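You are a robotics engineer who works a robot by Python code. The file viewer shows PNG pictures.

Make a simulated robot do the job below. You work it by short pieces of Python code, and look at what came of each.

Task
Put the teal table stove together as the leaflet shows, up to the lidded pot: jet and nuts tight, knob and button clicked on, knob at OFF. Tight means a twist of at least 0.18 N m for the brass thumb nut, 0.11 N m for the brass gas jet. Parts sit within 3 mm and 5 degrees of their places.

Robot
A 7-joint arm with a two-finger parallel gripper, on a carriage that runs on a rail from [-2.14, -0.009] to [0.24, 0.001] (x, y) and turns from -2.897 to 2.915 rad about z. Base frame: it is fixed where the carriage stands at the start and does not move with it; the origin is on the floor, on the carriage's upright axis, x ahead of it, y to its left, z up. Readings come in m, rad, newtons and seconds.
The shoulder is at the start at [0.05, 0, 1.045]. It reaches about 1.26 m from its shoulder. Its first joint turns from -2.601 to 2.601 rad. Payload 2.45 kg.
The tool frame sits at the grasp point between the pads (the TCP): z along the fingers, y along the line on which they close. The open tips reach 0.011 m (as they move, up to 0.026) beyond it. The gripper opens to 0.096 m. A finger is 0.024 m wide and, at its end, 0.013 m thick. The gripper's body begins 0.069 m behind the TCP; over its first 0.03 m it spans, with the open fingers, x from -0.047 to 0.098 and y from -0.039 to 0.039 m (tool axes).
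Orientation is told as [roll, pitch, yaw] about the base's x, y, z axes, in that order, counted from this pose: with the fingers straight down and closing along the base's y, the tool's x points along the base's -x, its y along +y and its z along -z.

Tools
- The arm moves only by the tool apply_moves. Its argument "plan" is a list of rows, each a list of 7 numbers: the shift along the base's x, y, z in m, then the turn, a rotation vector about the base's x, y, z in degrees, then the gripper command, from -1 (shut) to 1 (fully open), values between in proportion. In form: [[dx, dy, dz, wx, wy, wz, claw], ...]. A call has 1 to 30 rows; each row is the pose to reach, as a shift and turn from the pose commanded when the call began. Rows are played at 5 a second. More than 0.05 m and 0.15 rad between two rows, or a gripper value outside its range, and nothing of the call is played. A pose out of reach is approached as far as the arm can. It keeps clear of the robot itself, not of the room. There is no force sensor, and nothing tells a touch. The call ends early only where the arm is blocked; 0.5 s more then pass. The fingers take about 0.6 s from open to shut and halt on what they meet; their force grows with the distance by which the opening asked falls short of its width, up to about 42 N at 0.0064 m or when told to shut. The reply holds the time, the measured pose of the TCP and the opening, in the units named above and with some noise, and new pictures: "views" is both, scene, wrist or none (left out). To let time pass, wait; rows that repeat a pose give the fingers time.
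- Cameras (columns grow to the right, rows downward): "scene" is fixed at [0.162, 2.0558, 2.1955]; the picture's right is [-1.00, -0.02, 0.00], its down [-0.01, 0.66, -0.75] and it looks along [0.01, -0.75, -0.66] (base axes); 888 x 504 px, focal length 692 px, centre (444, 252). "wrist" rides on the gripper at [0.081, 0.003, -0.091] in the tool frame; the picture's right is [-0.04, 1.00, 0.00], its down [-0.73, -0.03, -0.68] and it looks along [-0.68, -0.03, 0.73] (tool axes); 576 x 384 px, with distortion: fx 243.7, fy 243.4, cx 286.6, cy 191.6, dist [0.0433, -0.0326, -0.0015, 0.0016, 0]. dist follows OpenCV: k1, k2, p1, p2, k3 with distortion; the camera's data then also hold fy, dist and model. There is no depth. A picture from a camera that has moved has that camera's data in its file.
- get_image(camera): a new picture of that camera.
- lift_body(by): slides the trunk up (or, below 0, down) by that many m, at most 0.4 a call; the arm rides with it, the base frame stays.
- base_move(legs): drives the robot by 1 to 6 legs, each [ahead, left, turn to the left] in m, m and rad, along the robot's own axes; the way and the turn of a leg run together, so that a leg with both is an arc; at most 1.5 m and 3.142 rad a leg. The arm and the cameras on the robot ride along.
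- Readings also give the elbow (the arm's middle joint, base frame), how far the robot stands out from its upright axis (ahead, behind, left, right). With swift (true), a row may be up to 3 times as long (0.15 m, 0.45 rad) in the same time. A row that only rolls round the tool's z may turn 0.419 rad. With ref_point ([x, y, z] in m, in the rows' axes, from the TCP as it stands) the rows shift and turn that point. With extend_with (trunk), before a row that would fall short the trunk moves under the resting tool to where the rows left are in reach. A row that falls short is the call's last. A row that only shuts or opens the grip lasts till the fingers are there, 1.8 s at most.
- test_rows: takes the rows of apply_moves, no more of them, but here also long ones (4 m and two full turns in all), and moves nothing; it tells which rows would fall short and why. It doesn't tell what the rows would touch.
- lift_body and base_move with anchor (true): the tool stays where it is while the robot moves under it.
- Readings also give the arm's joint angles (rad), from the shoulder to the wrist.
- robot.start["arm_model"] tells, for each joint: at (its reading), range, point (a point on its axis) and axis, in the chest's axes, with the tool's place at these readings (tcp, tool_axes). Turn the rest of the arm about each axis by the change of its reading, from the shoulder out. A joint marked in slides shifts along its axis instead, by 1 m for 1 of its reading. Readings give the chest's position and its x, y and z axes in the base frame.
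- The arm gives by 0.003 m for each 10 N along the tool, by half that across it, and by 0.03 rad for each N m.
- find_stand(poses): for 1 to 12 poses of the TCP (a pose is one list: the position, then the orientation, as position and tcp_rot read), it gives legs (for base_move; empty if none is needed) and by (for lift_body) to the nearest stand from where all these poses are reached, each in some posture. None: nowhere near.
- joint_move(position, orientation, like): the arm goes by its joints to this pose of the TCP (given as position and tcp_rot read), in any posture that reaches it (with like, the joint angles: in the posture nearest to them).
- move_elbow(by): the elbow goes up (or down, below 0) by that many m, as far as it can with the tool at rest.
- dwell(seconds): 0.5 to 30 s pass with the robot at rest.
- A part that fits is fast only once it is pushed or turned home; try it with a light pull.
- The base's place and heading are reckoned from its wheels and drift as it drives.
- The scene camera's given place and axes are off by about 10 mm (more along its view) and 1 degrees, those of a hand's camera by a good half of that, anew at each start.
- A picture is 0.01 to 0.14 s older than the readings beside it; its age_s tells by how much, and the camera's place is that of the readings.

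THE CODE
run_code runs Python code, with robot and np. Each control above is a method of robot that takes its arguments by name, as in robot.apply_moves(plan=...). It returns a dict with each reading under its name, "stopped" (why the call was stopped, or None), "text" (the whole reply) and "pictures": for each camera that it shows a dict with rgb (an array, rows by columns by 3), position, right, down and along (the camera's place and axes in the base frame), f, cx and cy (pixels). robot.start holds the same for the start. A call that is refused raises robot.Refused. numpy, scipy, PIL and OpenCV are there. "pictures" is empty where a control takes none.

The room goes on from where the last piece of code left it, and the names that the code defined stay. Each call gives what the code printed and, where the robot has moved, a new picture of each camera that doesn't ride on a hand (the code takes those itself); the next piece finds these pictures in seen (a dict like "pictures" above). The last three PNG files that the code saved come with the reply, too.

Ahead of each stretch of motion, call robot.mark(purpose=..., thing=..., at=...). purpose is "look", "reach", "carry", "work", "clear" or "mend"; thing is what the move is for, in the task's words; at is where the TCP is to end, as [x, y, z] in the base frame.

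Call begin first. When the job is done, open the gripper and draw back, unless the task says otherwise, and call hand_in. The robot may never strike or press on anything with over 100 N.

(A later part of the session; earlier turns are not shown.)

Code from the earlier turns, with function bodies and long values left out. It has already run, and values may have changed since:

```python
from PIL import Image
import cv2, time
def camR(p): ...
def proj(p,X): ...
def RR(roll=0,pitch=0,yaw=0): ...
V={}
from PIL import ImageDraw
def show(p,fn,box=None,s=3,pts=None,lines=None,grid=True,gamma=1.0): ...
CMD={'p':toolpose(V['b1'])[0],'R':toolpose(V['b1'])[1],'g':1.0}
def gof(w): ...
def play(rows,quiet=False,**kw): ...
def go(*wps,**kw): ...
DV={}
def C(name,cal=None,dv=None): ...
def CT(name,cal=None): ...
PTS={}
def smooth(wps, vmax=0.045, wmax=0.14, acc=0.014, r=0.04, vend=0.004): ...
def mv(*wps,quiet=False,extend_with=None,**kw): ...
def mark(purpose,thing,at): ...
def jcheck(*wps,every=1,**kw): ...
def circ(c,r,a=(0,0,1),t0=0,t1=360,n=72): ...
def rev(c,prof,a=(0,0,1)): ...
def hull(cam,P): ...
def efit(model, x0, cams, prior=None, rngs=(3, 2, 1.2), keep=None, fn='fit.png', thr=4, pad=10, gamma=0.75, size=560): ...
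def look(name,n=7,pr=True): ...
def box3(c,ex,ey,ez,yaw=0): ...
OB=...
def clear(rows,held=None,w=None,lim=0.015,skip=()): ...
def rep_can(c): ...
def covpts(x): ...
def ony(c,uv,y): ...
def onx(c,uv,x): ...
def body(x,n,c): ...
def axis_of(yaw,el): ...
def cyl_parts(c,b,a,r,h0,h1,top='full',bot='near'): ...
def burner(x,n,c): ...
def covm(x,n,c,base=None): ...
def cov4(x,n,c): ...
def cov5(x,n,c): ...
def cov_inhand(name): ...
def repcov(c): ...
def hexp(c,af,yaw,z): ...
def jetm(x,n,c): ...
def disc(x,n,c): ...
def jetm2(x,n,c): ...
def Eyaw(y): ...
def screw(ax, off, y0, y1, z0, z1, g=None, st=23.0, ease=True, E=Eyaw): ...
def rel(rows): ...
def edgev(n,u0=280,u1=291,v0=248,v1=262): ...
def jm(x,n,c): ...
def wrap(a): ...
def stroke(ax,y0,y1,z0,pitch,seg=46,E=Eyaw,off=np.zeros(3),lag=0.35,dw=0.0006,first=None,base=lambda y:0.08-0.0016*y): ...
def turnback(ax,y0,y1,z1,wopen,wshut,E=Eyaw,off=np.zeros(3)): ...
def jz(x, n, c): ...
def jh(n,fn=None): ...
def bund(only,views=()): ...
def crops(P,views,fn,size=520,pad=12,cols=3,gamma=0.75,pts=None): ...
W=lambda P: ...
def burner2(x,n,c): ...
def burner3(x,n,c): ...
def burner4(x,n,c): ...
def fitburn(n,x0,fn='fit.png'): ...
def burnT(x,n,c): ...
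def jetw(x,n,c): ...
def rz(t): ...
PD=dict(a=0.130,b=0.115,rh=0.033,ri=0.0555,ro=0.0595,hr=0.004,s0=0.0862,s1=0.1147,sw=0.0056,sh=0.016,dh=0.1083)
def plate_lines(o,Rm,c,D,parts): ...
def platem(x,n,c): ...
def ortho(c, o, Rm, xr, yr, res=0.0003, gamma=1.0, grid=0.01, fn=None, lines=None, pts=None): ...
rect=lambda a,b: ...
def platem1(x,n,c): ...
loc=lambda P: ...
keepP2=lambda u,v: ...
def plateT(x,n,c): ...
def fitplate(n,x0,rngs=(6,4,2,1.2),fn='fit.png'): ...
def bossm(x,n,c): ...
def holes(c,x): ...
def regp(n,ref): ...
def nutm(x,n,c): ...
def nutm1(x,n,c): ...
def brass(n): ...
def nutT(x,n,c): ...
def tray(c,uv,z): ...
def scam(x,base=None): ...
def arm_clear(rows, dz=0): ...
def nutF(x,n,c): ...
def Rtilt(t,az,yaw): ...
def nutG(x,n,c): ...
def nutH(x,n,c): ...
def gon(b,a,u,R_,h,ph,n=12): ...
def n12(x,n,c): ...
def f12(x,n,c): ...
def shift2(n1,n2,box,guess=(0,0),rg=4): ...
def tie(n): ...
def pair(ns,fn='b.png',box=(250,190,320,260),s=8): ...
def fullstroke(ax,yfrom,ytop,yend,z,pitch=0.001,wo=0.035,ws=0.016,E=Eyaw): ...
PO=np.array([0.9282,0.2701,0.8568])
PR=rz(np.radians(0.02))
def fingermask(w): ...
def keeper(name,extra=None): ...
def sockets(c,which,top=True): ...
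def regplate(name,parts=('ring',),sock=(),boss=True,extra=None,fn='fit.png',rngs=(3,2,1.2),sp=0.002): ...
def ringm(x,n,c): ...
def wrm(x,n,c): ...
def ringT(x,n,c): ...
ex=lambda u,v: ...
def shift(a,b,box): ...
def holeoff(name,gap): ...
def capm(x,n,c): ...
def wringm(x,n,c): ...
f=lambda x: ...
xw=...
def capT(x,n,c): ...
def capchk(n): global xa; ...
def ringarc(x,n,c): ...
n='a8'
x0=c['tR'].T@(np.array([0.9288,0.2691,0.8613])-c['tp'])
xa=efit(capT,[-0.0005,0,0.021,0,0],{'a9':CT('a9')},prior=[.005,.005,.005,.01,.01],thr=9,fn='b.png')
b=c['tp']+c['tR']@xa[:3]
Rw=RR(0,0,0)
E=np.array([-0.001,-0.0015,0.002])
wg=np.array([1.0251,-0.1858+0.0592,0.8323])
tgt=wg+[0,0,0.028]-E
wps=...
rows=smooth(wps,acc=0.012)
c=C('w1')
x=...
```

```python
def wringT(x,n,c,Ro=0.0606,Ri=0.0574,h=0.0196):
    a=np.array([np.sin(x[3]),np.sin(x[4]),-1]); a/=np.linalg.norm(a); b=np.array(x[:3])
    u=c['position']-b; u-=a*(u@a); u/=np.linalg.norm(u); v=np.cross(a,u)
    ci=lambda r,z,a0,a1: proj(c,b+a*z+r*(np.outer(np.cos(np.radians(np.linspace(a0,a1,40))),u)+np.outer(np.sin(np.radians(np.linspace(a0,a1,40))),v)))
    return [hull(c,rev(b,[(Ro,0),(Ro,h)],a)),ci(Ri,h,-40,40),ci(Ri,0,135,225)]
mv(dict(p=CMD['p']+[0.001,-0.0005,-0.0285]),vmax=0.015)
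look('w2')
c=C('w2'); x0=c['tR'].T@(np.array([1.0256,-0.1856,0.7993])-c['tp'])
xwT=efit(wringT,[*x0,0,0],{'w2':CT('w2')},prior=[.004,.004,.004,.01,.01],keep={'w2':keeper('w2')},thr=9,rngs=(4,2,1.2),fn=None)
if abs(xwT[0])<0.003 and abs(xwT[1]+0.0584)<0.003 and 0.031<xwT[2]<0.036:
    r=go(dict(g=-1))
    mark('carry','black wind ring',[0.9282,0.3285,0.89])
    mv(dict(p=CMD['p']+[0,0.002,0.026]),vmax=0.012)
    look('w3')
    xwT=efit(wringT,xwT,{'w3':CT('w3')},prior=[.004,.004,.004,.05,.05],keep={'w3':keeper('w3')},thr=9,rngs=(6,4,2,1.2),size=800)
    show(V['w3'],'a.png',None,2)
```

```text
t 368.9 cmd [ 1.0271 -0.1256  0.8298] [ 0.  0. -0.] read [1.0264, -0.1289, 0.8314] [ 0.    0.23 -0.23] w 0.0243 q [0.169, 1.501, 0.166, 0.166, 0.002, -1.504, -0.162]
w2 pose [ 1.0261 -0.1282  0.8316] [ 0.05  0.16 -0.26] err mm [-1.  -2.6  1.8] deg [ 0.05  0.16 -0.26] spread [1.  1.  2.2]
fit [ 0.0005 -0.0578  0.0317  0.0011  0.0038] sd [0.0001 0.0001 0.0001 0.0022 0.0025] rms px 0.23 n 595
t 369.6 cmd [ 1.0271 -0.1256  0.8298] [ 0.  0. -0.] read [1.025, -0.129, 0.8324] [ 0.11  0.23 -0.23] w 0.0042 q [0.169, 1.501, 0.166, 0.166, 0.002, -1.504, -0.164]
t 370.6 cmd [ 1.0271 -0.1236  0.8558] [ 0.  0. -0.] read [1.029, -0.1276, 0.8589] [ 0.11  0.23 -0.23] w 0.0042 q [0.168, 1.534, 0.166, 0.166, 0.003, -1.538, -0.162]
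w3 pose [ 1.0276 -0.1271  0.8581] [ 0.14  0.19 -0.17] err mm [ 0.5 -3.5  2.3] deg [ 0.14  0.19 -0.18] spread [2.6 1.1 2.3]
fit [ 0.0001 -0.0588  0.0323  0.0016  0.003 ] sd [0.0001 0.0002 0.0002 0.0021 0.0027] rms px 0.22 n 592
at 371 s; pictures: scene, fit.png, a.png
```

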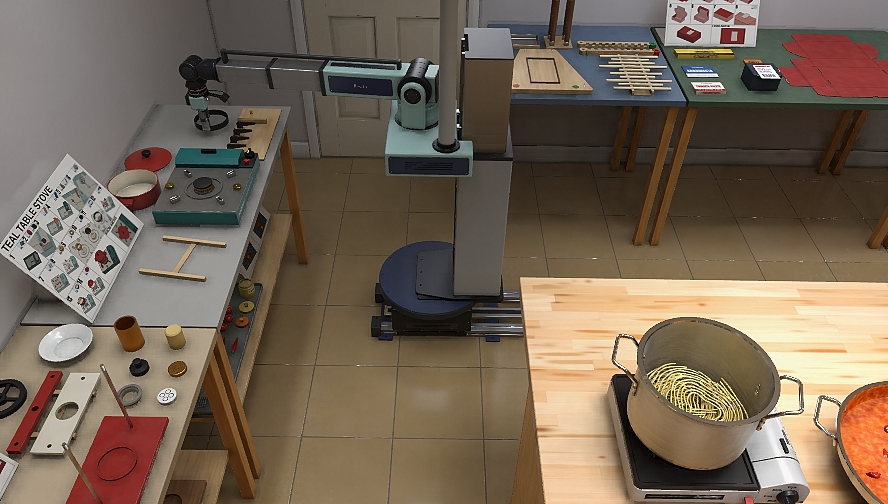

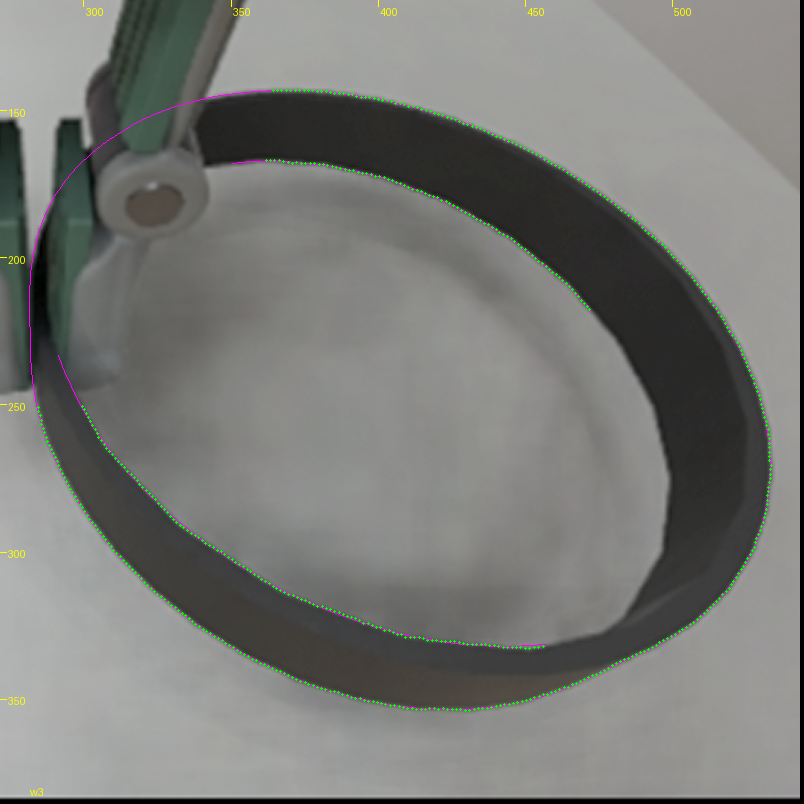

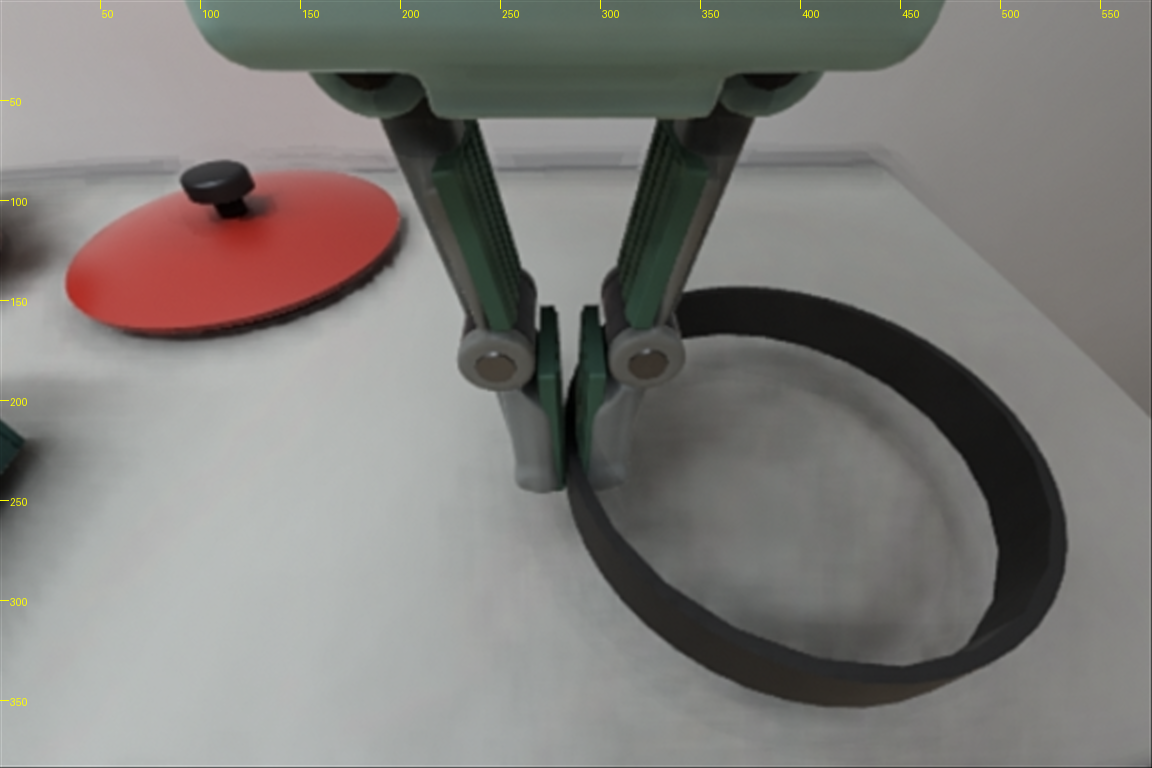

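```python
OB.pop('wring',None)
Rw=CMD['R']
held=rev(xwT[:3],[(0.0606,0),(0.0606,0.0196)],(0,0,-1))
E=np.array([0.0,-0.0015,0.0035])
tgt=PO+[0,0,0.0135]-Rw@xwT[:3]-E
wps=[dict(p=[1.015,-0.07,0.945],r=0.05),dict(p=[0.955,0.2,0.962],r=0.06),dict(p=tgt+[0,0,0.052],r=0.025),dict(p=tgt)]
rows=smooth(wps,acc=0.01); clear(rows,held=held,w=0.004,lim=0.025); jcheck(*wps)
play(rows); look('w4')
show(V['w4'],'a.png',None,2,lines=plate_lines(PO,PR,C('w4'),PD,('ring',))+sockets(C('w4'),('RL','RR')))
```

```text
clearance mm (row of 16): {'cap': (13.4, 14), 'bring': (13.9, 15), 'held:plate': (12.5, 15), 'held:ring': (8.1, 15), 'held:sockRR': (23.5, 15), 'burner': (20.1, 15), 'plate': (18.8, 15), 'ring': (14.1, 15), 'held:sockFR': (24.0, 15), 'held:sockRL': (24.8, 15)}
16 rows; min [-0.45  1.55  0.14  0.14  0.   -1.67 -0.15] max [ 0.15  1.67  0.16  0.16  0.   -1.55  0.45] end [-0.45  1.59  0.15  0.15  0.   -1.59  0.45] OK max step [0.06 0.04 0.   0.   0.   0.04 0.06]
t 374.3 cmd [0.9283 0.3304 0.8991] [ 0.  0. -0.] read [0.9284, 0.3279, 0.9003] [ 0.11  0.23 -0.23] w 0.0042 q [-0.443, 1.588, 0.147, 0.147, 0.005, -1.59, 0.449]
w4 pose [0.9278 0.3287 0.9005] [ 0.22  0.16 -0.22] err mm [-0.5 -1.7  1.4] deg [ 0.22  0.16 -0.22] spread [0.3 1.3 1.5]
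at 374 s; pictures: scene, a.png
```

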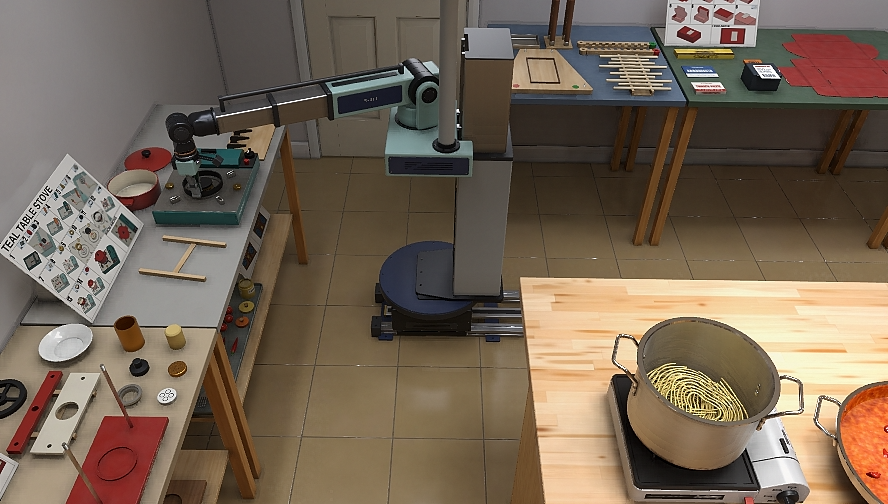

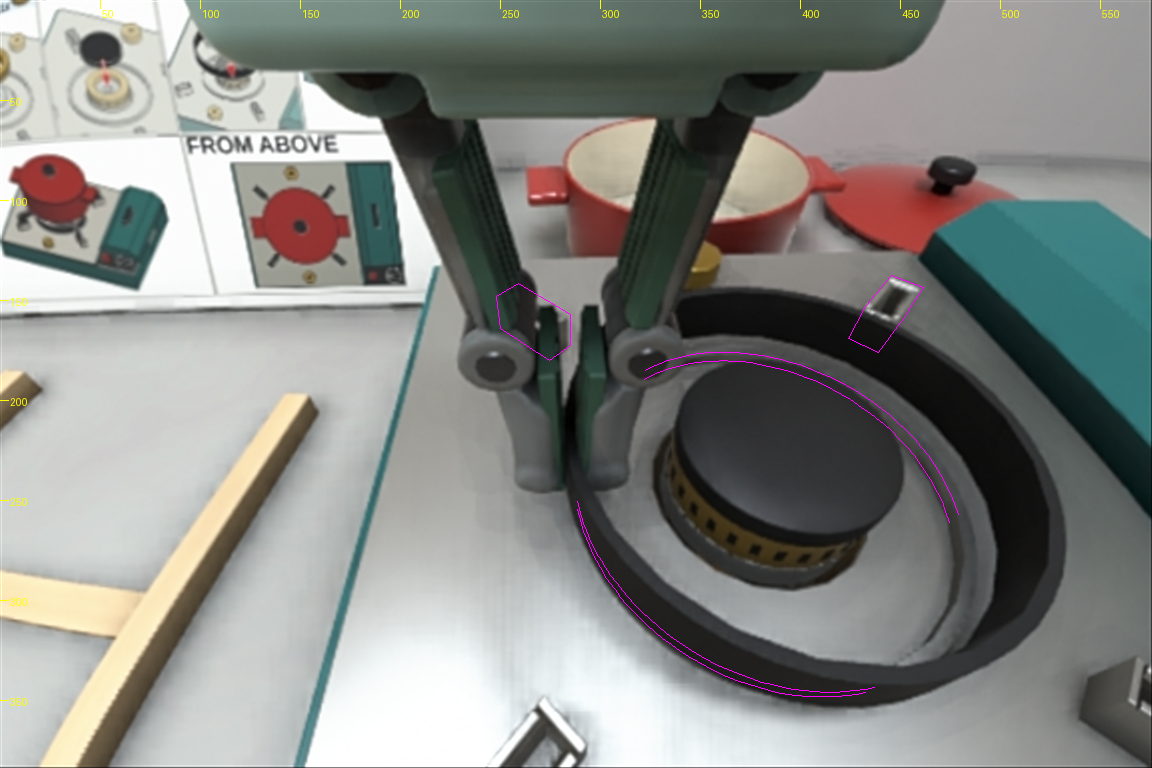

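```python
def wmask(n,x):
    ct=CT(n); a=np.array([np.sin(x[3]),np.sin(x[4]),-1]); a/=np.linalg.norm(a); b=np.array(x[:3])
    M=np.zeros((384,576),np.uint8); cv2.fillPoly(M,[hull(ct,rev(b,[(0.0606,0),(0.0606,0.0196)],a)).round().astype(np.int32)],1)
    A=np.zeros_like(M); B=np.zeros_like(M)
    cv2.fillPoly(A,[proj(ct,circ(b,0.0574,a)).round().astype(np.int32)],1); cv2.fillPoly(B,[proj(ct,circ(b+a*0.0196,0.0574,a)).round().astype(np.int32)],1)
    M=M&~(A&B)
    cv2.fillPoly(M,[hull(C(n),rev([0.9285,0.2695,0.861],[(0.0295,0),(0.0295,0.022)])).round().astype(np.int32)],1)
    M=cv2.dilate(M,np.ones((7,7),np.uint8))
    return lambda u,v: not M[int(v),int(u)]
def wchk(n):
    global xwT
    xwT=efit(wringT,xwT,{n:CT(n)},prior=[.004,.004,.004,.02,.02],keep={n:keeper(n)},thr=9,rngs=(2,1.2),fn=None)
    ex2=wmask(n,xwT)
    def m(x,nn,c):
        cc=C(n,dv=x); L=plate_lines(PO,PR,cc,PD,('ring','left','rear','hole'))+sockets(cc,('RR','FR','FL'))
        cl=cc['position']-PO; t0=np.degrees(np.arctan2(cl[1],cl[0])); t=np.radians(np.linspace(t0+60,t0+300,90))
        L.append(proj(cc,PO+np.c_[PD['ro']*np.cos(t),PD['ro']*np.sin(t),np.full(90,PD['hr'])]))
        return L
    DV[n]=efit(m,np.zeros(6),{n:C(n)},prior=[.0012]*3+[.002]*3,keep={n:keeper(n,ex2)},size=1000,thr=2.5,pad=-60)
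    c=C(n); b=c['tp']+c['tR']@xwT[:3]; a=c['tR']@np.array([np.sin(xwT[3]),np.sin(xwT[4]),-1])
    print('err',((c['tp']-V[n]['cmd']['p'])*1e3).round(1),'ring bottom - plate centre',((b-PO)*1e3).round(2),'tilt deg',np.degrees(a[:2]).round(2)); return c,b
c,b=wchk('w4')
show(V['w4'],'a.png',(320,150,540,360),5,gamma=0.7)
```

```text
fit [ 0.0002 -0.0586  0.0323  0.0013 -0.0007] sd [0.0001 0.0002 0.0002 0.0023 0.0028] rms px 0.31 n 550
fit [-0.0019  0.001  -0.0021  0.001  -0.0007 -0.    ] sd [0.0017 0.0014 0.0011 0.0001 0.0001 0.0001] rms px 0.36 n 585
err [ 0.5 -2.5  1.4] ring bottom - plate centre [-0.03 -0.69 11.29] tilt deg [ 0.15 -0.15]
at 374 s; pictures: fit.png, a.png
```

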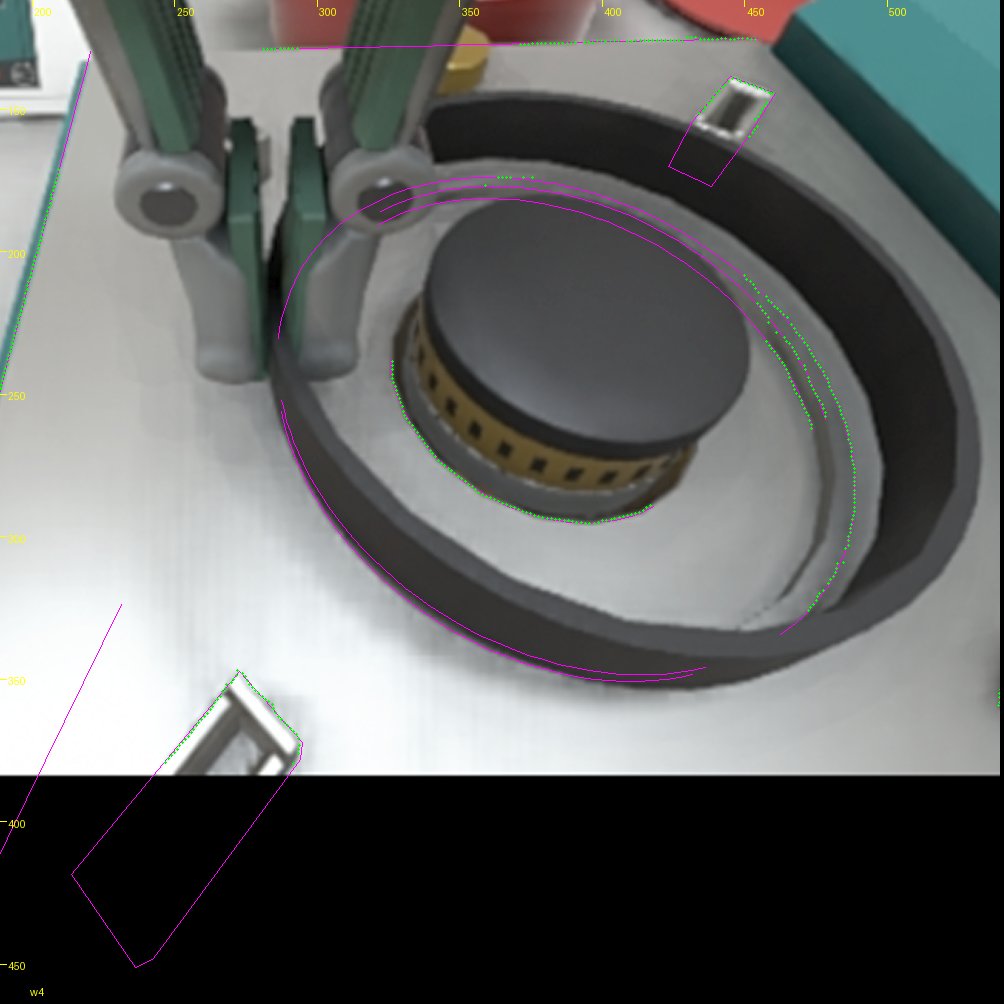

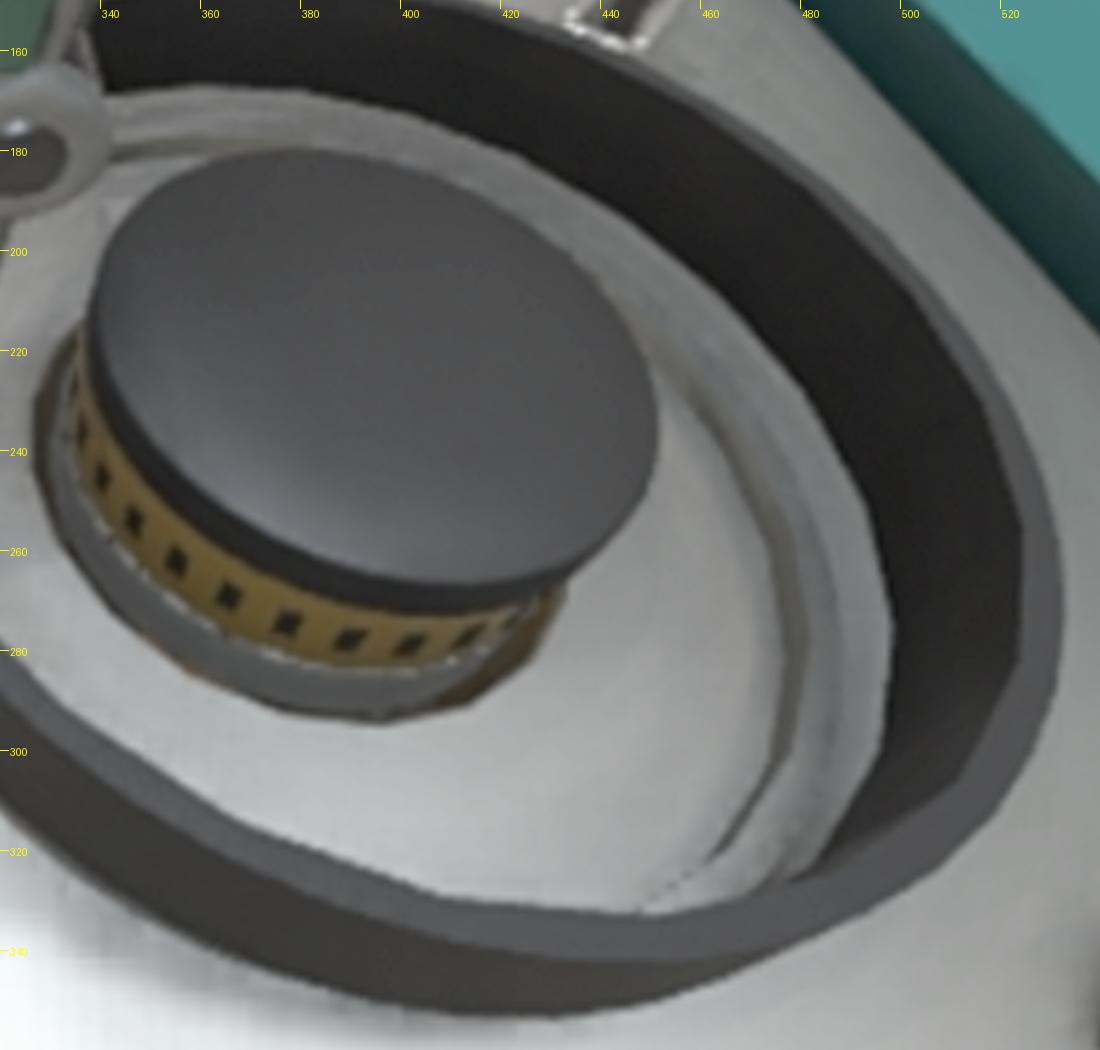

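```python
mv(dict(p=CMD['p']+[0.0,0.0003,-0.0052]),vmax=0.003)
look('w5',pr=False); c,b=wchk('w5')
```

```text
t 375.1 cmd [0.9283 0.3307 0.8939] [ 0.  0. -0.] read [0.929, 0.3273, 0.8973] [ 0.11  0.23 -0.23] w 0.0042 q [-0.443, 1.583, 0.147, 0.147, 0.003, -1.585, 0.449]
fit [ 0.0001 -0.0587  0.0325  0.0021 -0.0006] sd [0.0001 0.0002 0.0002 0.0021 0.0027] rms px 0.22 n 582
fit [-0.0003  0.0014 -0.0026  0.0008  0.0002  0.0002] sd [0.0012 0.0014 0.001  0.0001 0.0001 0.0001] rms px 0.38 n 573
err [ 0.6 -2.4  3.2] ring bottom - plate centre [ 0.06 -0.56  7.73] tilt deg [ 0.12 -0.12]
at 375 s; pictures: scene, fit.png
```

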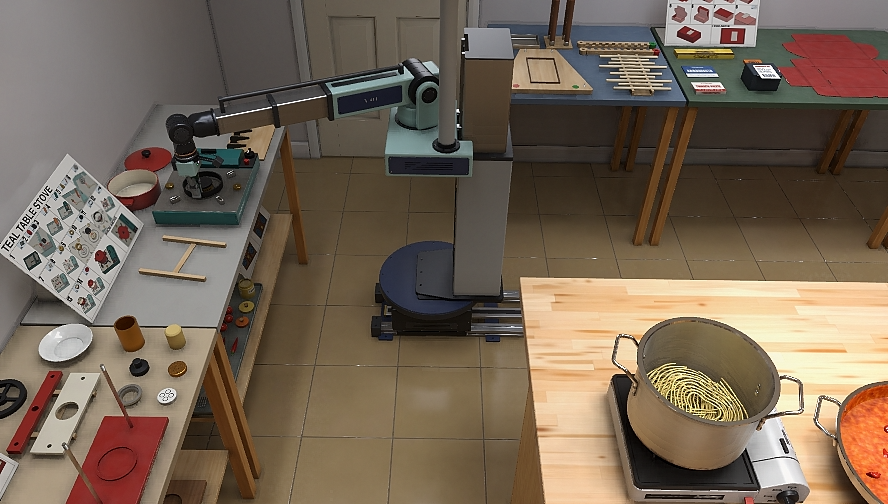

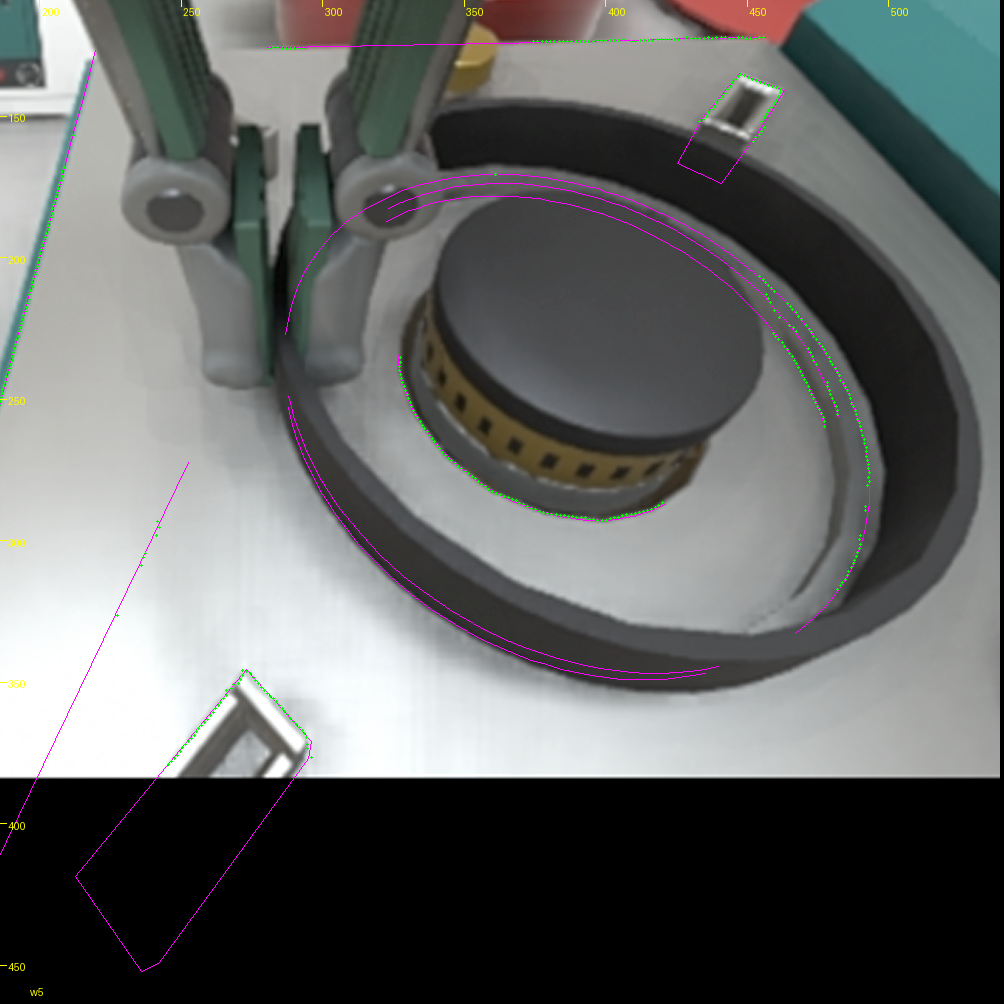

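```python
mv(dict(p=CMD['p']+[0.0,0.0003,-0.006]),vmax=0.003)
look('w6',pr=False); c,b=wchk('w6')
show(V['w6'],'a.png',(270,130,550,365),4,gamma=0.7)
```

```text
t 376.0 cmd [0.9283 0.331  0.8879] [ 0.  0. -0.] read [0.9272, 0.3274, 0.8902] [ 0.11  0.23 -0.23] w 0.0042 q [-0.445, 1.576, 0.147, 0.147, 0.005, -1.578, 0.45]
fit [ 0.0001 -0.0588  0.0325  0.0031 -0.0009] sd [0.0001 0.0002 0.0002 0.0023 0.003 ] rms px 0.24 n 517
fit [ 0.0004 -0.0001 -0.0013  0.0007 -0.0007  0.0008] sd [0.0012 0.0009 0.001  0.0001 0.0001 0.0001] rms px 0.36 n 507
err [-0.7 -2.6  3.8] ring bottom - plate centre [-1.04 -0.4   2.15] tilt deg [ 0.03 -0.22]
at 376 s; pictures: scene, fit.png, a.png
```

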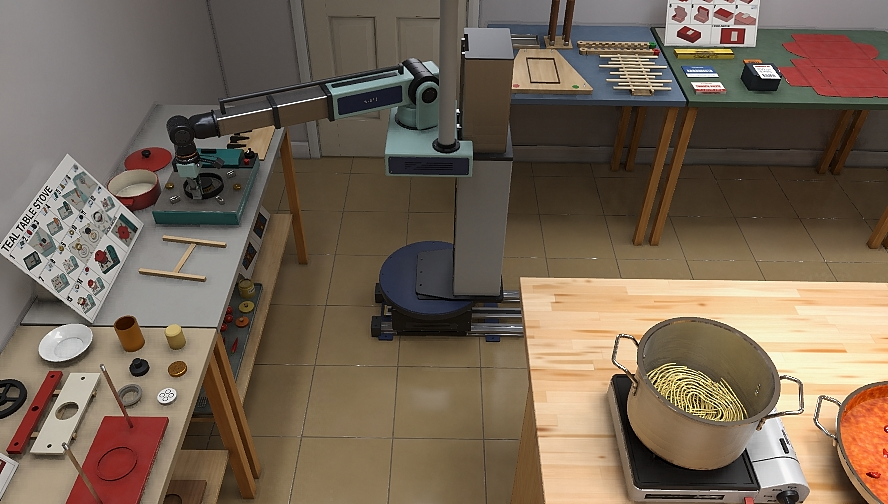

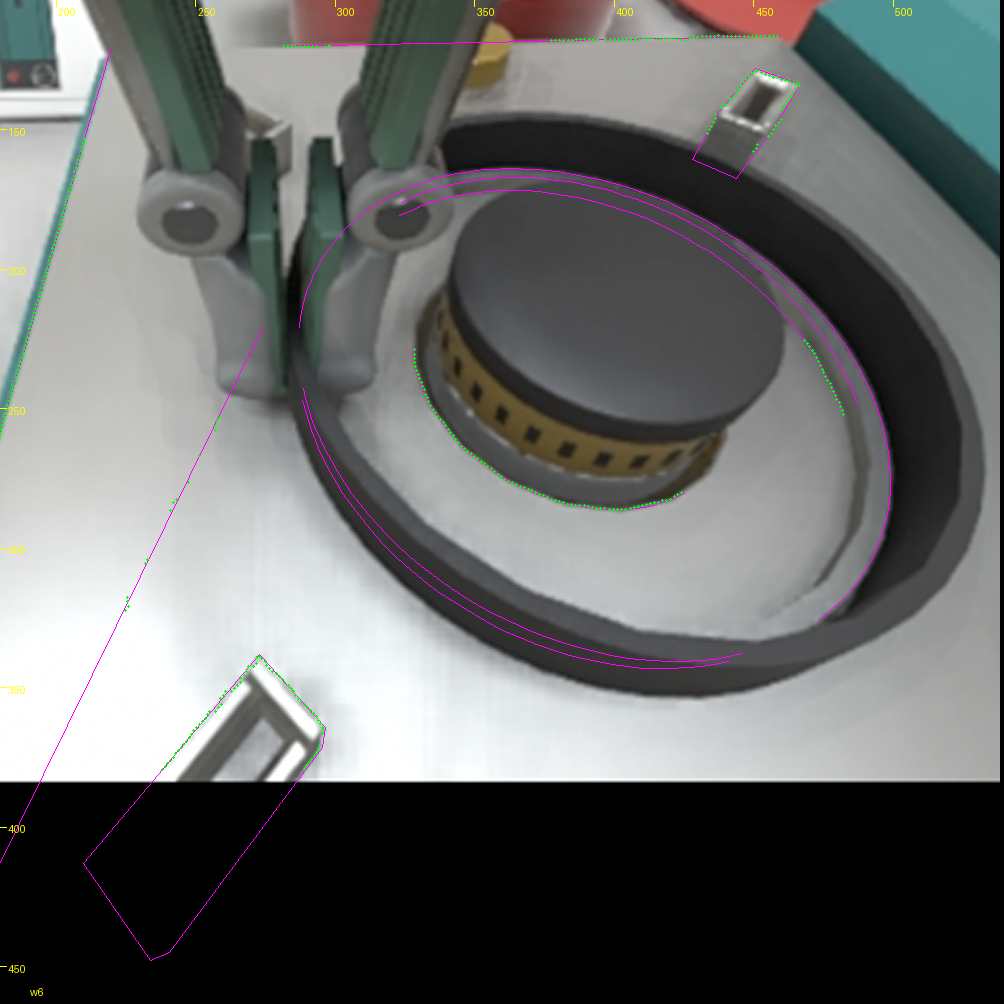

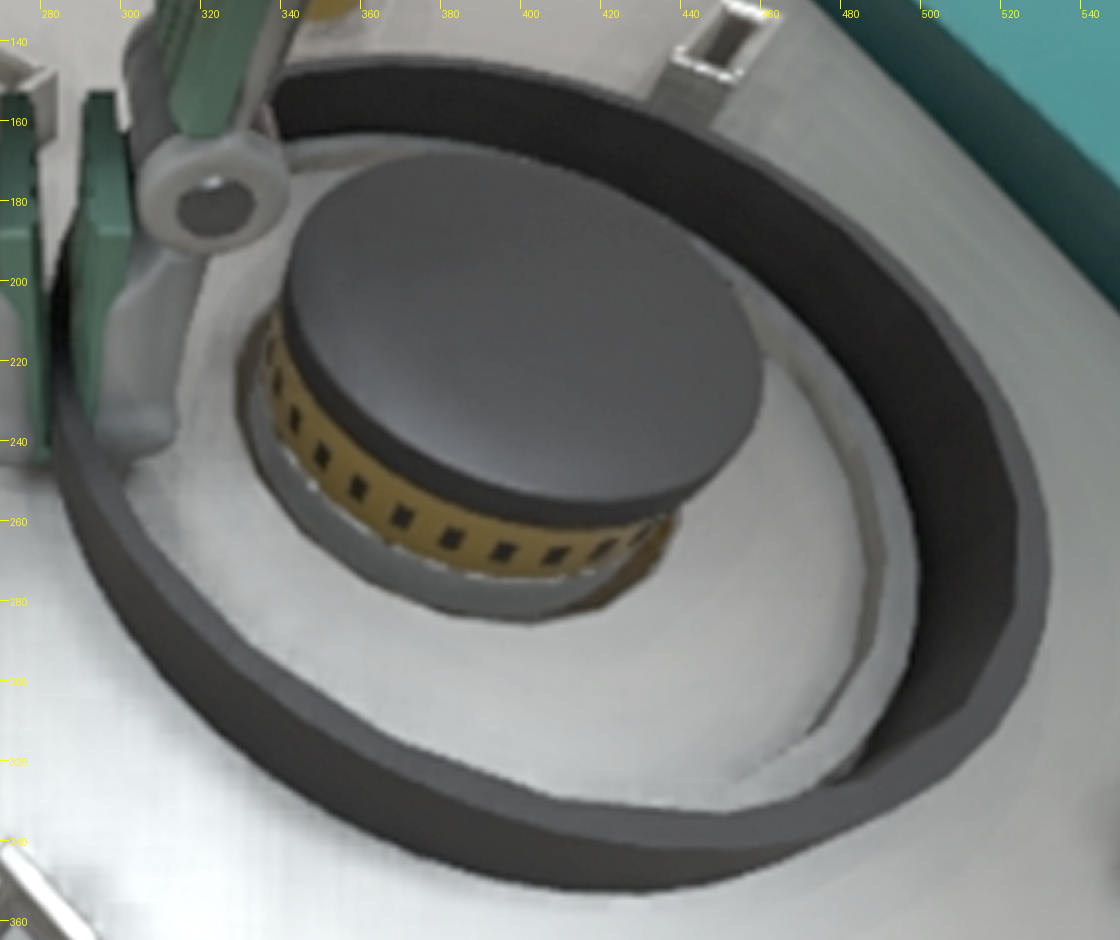

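```python
go(dict(p=CMD['p']+[0.0003,0,-0.002]))
mark('clear','black wind ring',CMD['p']+[0,0,0.05])
go(dict(g=gof(0.022)))
look('w7',pr=False); xwT[2]-=0.001; c,b=wchk('w7')
Ps=box3([0.89,-0.05,0.806],[-0.045,0.05],[-0.055,0.055],[0,0.045])
crops(Ps,['st2','st3','k1','k2','k3','k4','c7','j1','j2','j3','s1','r1','r2','r3','n1','n2','n4','n5','p4','u1','bt1','bt5','bt6'],'b.png',size=400,cols=4,pad=2)
```

```text
t 376.4 cmd [0.9286 0.331  0.8859] [ 0.  0. -0.] read [0.9279, 0.327, 0.8903] [-0.06  0.23 -0.23] w 0.0042 q [-0.445, 1.574, 0.147, 0.147, 0.002, -1.578, 0.45]
t 376.9 cmd [0.9286 0.331  0.8859] [ 0.  0. -0.] read [0.9272, 0.3285, 0.89] [0.11 0.17 0.23] w 0.0219 q [-0.445, 1.574, 0.147, 0.147, 0.002, -1.576, 0.442]
fit [ 0.0006 -0.0588  0.0312  0.0026  0.0039] sd [0.0001 0.0001 0.0001 0.0024 0.0026] rms px 0.24 n 563
fit [ 0.0008  0.0004 -0.002   0.0011 -0.0011 -0.0008] sd [0.0014 0.0011 0.0011 0.0001 0.0001 0.0001] rms px 0.39 n 471
err [-0.4 -2.8  3.2] ring bottom - plate centre [-0.48 -0.6   1.01] tilt deg [-0.    0.13]
15 crops
at 377 s; pictures: scene, fit.png, b.png
```

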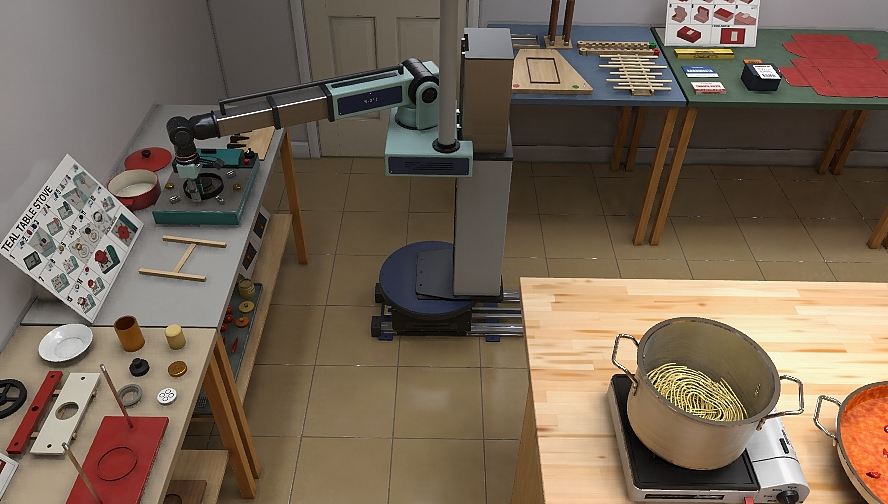

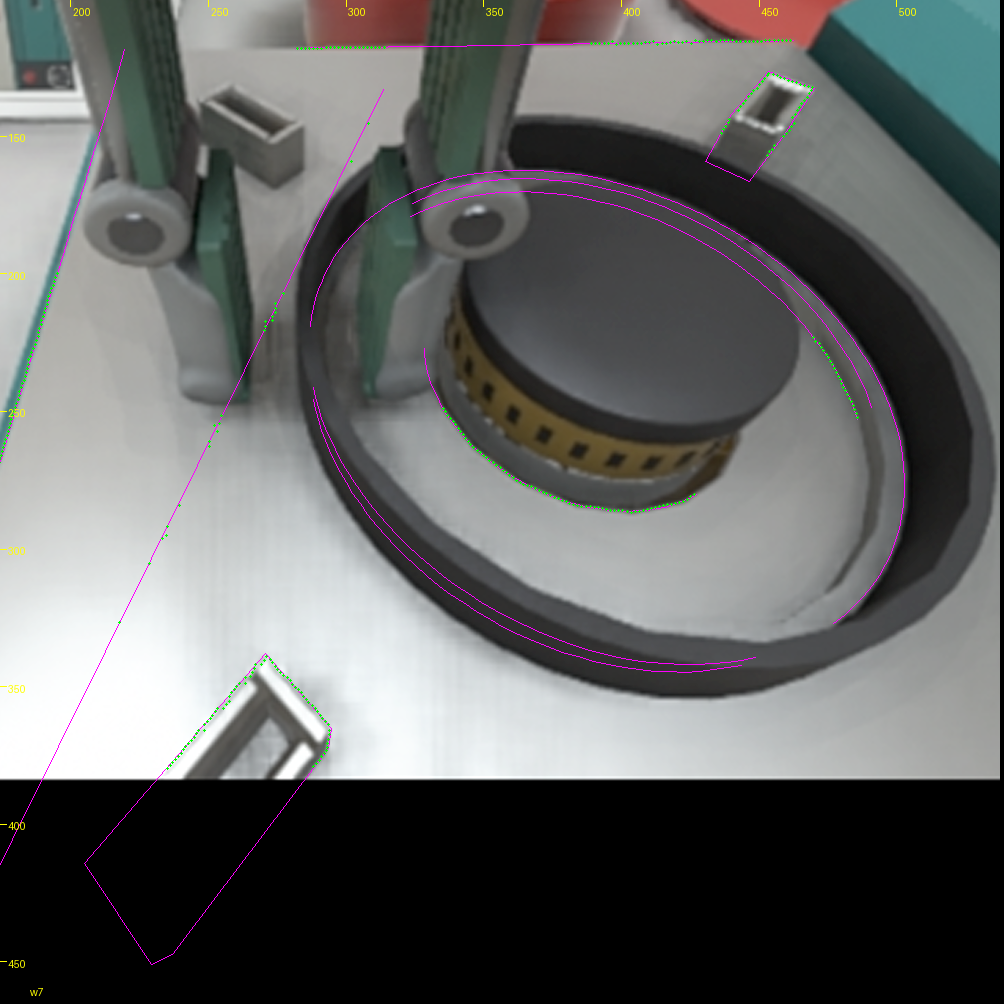

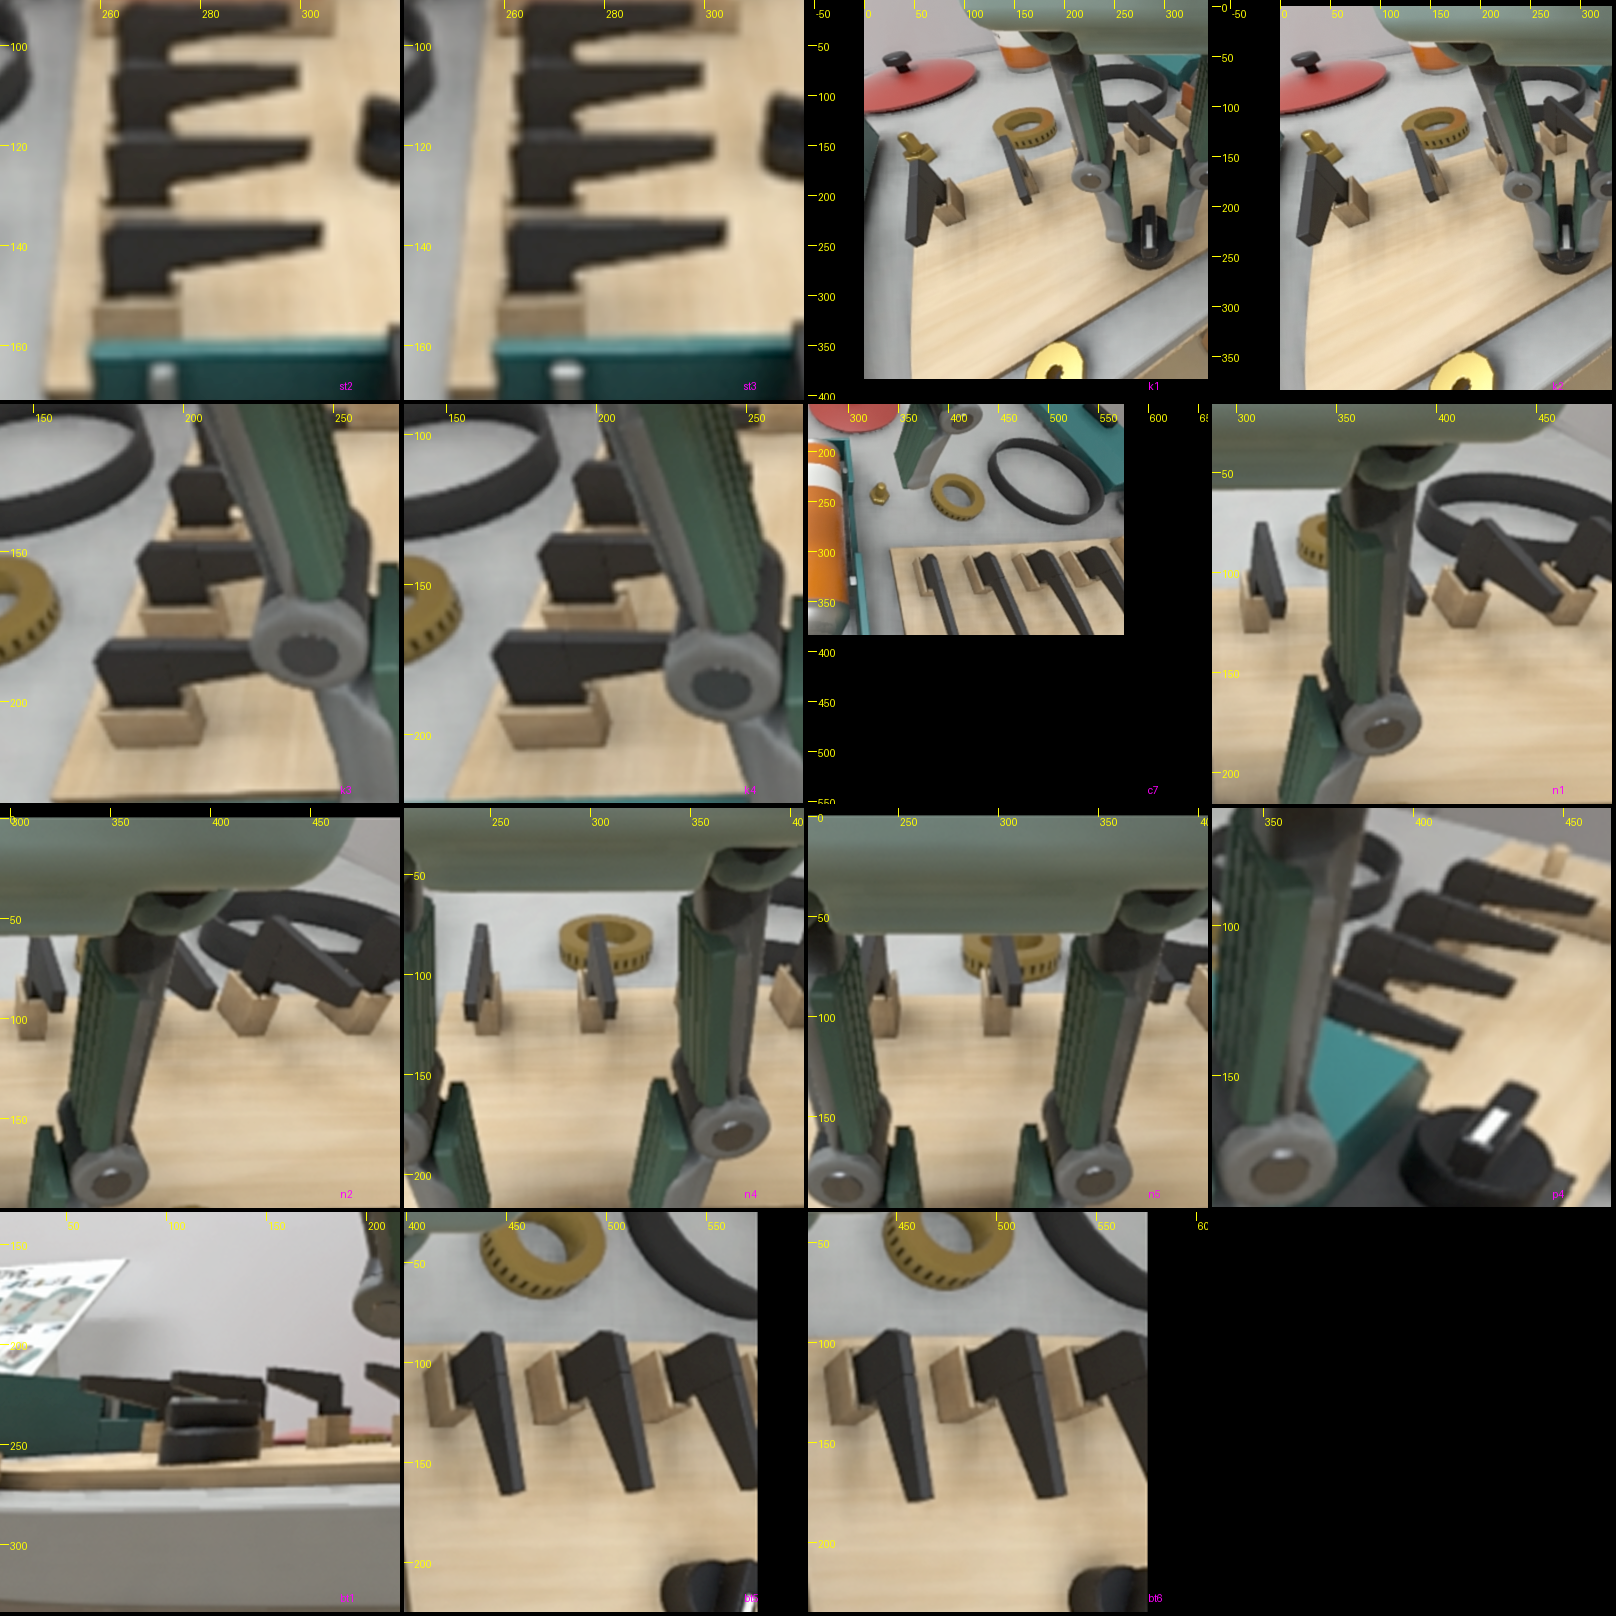

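```python
OB['wring']=('c',0.9282,0.2701,0.061,0.877)
Rm=np.array([[0,1,0],[0,0,1],[1,0,0]],float)  # columns: up=z, left=x, normal=y
Rm=np.c_[[0,0,1],[1,0,0],[0,1,0]].astype(float)
SY=[-0.0003,-0.0503,-0.1003,-0.1505]
ims=[]
for n,i in [('k3',0),('st2',0),('k4',1),('r1',2),('r2',2),('r3',2),('r1',3),('r3',3),('p4',1)]:
    I=ortho(C(n),np.array([0,SY[i]+0.003,0]),Rm,(0.80,0.86),(0.845,0.945),res=0.0002,gamma=0.6); ImageDraw.Draw(I).text((400,280),'%s %d'%(n,i+1),fill=(255,0,255)); ims.append(I)
W,H=ims[0].size; I=Image.new('RGB',(3*W+8,3*H+8))
for k,a in enumerate(ims): I.paste(a,((k%3)*(W+4),(k//3)*(H+4)))
I.save('a.png')
print({k:PTS[k] for k in PTS if k.startswith('sup')})
```

```text
{'sup4': array([ 0.8553, -0.1506,  0.8489]), 'sup3': array([ 0.8556, -0.1001,  0.8489]), 'sup2': array([ 0.8554, -0.0503,  0.849 ]), 'sup1': array([ 0.8552, -0.0003,  0.849 ])}
at 377 s; pictures: a.png
```

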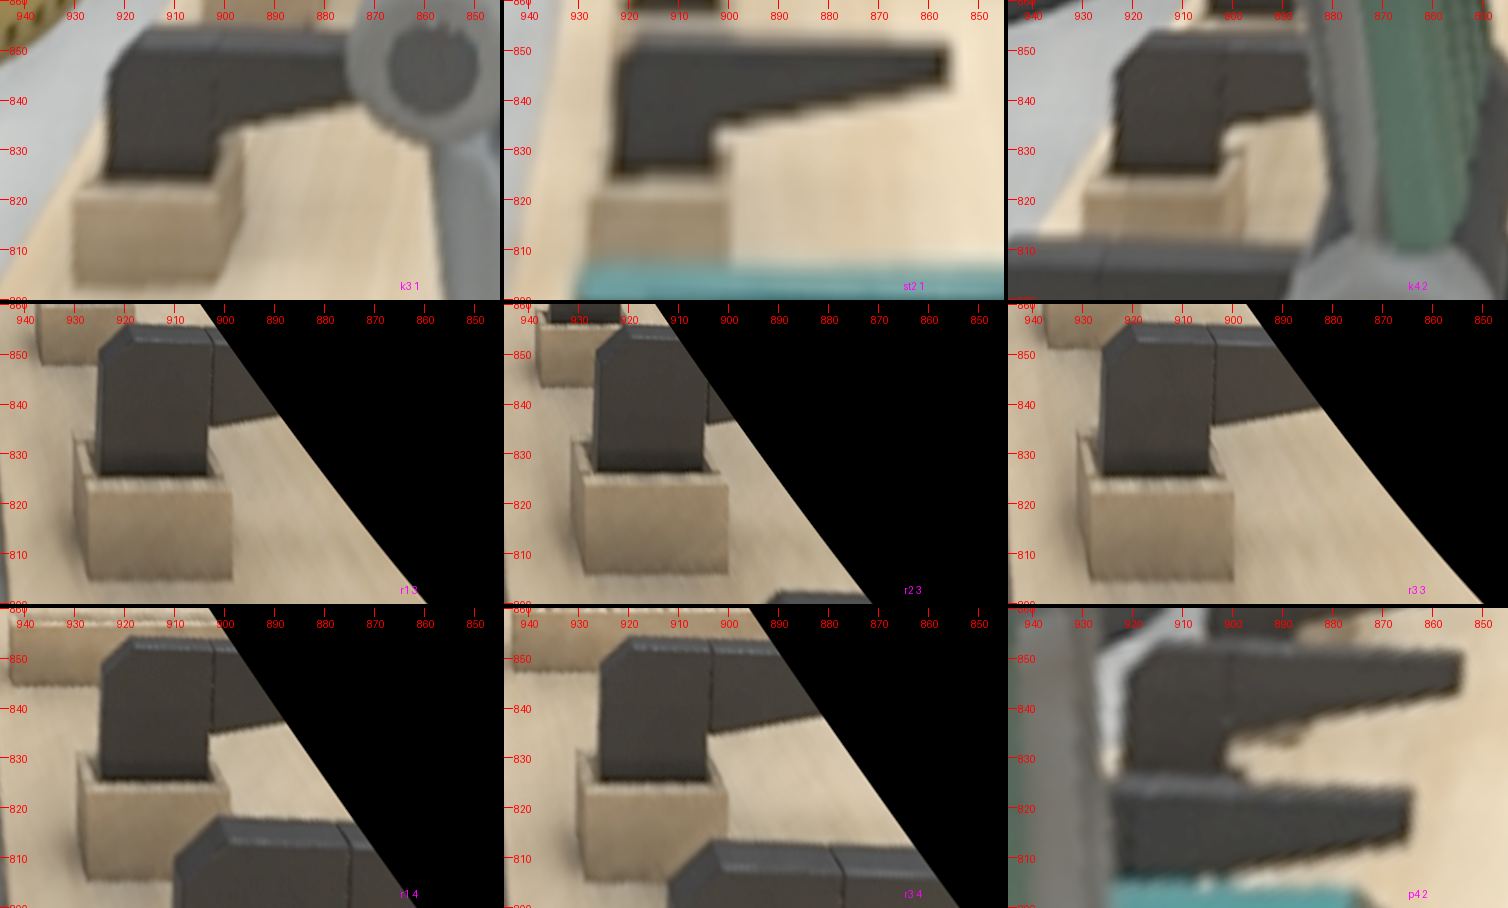

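```python
ANG={'RL':45,'FL':135,'FR':225,'RR':315}
def sockviews(k):
    Rs=PR@rz(np.radians(ANG[k])); P=PO+Rs@np.array([0.1,0,0.016]); out=[]
    for n in V:
        if n[0] not in 'pnhgraw' or n in('p1','p2','p3','p4','n1','n2','n3','n4','n5') : continue
        try: c=C(n)
        except Exception: continue
        Xc=(P-c['position'])@camR(c)
        if Xc[2]<0.03 or abs(Xc[0]/Xc[2])>1.2 or abs(Xc[1]/Xc[2])>0.8: continue
        uv=proj(c,P)[0]
        if 15<uv[0]<560 and 60<uv[1]<370 and fingermask(V[n]['r']['grip_width'])[int(uv[1]),int(uv[0])]:
            d=P-c['position']; out.append((round(float(np.linalg.norm(d)**2/abs(d[2])),3),n,n in DV))
    return sorted(out)
for k in ANG: print(k,sockviews(k)[:14])
ims=[]
for k,n in [('RL','r5'),('RL','r12'),('FR','r5'),('FR','r12'),('FL','w6'),('RR','r12'),('RL','w7'),('RL','a9')]:
    Rs=PR@rz(np.radians(ANG[k])); I=ortho(C(n),PO+[0,0,0.016],Rs,(0.08,0.12),(-0.012,0.012),res=0.00006,gamma=0.8,grid=0.002); ImageDraw.Draw(I).text((300,640),k+' '+n,fill=(255,0,255)); ims.append(I)
W,H=ims[0].size; I=Image.new('RGB',(4*W+12,2*H+4))
for k,a in enumerate(ims): I.paste(a,((k%4)*(W+4),(k//4)*(H+4)))
I.save('a.png')
```

```text
RL [(0.182, 'h6', False), (0.226, 'h2', False), (0.228, 'h3', False), (0.229, 'h1', False), (0.229, 'h4', False), (0.249, 'a4', True), (0.25, 'a5', True), (0.253, 'a6', True), (0.253, 'a7', True), (0.253, 'r4', True), (0.256, 'r6', True), (0.256, 'r9', True), (0.257, 'a8', True), (0.257, 'a9', True)]
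FL [(0.172, 'g1', False), (0.173, 'g8', False), (0.19, 'g5', False), (0.19, 'g7', False), (0.635, 'h6', False), (0.653, 'n7', True), (0.69, 'n8', True), (0.712, 'h2', False), (0.721, 'h3', False), (0.721, 'n9', True), (0.726, 'h1', False), (0.726, 'h4', False), (0.835, 'h5', False)]
FR [(0.148, 'g5', False), (0.148, 'g7', False), (0.166, 'p7', True), (0.168, 'g1', False), (0.17, 'p6', True), (0.174, 'p5', True), (0.238, 'g2', False), (0.238, 'g3', False), (0.238, 'g4', False), (0.238, 'g6', False), (0.259, 'a6', True), (0.259, 'a9', True), (0.26, 'a4', True), (0.26, 'a5', True)]
RR [(0.144, 'n9', True), (0.15, 'n7', True), (0.15, 'n8', True), (0.252, 'h5', False), (0.35, 'h6', False), (0.374, 'a4', True), (0.385, 'a5', True), (0.387, 'a6', True), (0.387, 'r4', True), (0.396, 'a7', True), (0.402, 'a9', True), (0.403, 'a8', True), (0.407, 'r9', True), (0.409, 'r5', True)]
at 377 s; pictures: a.png
```

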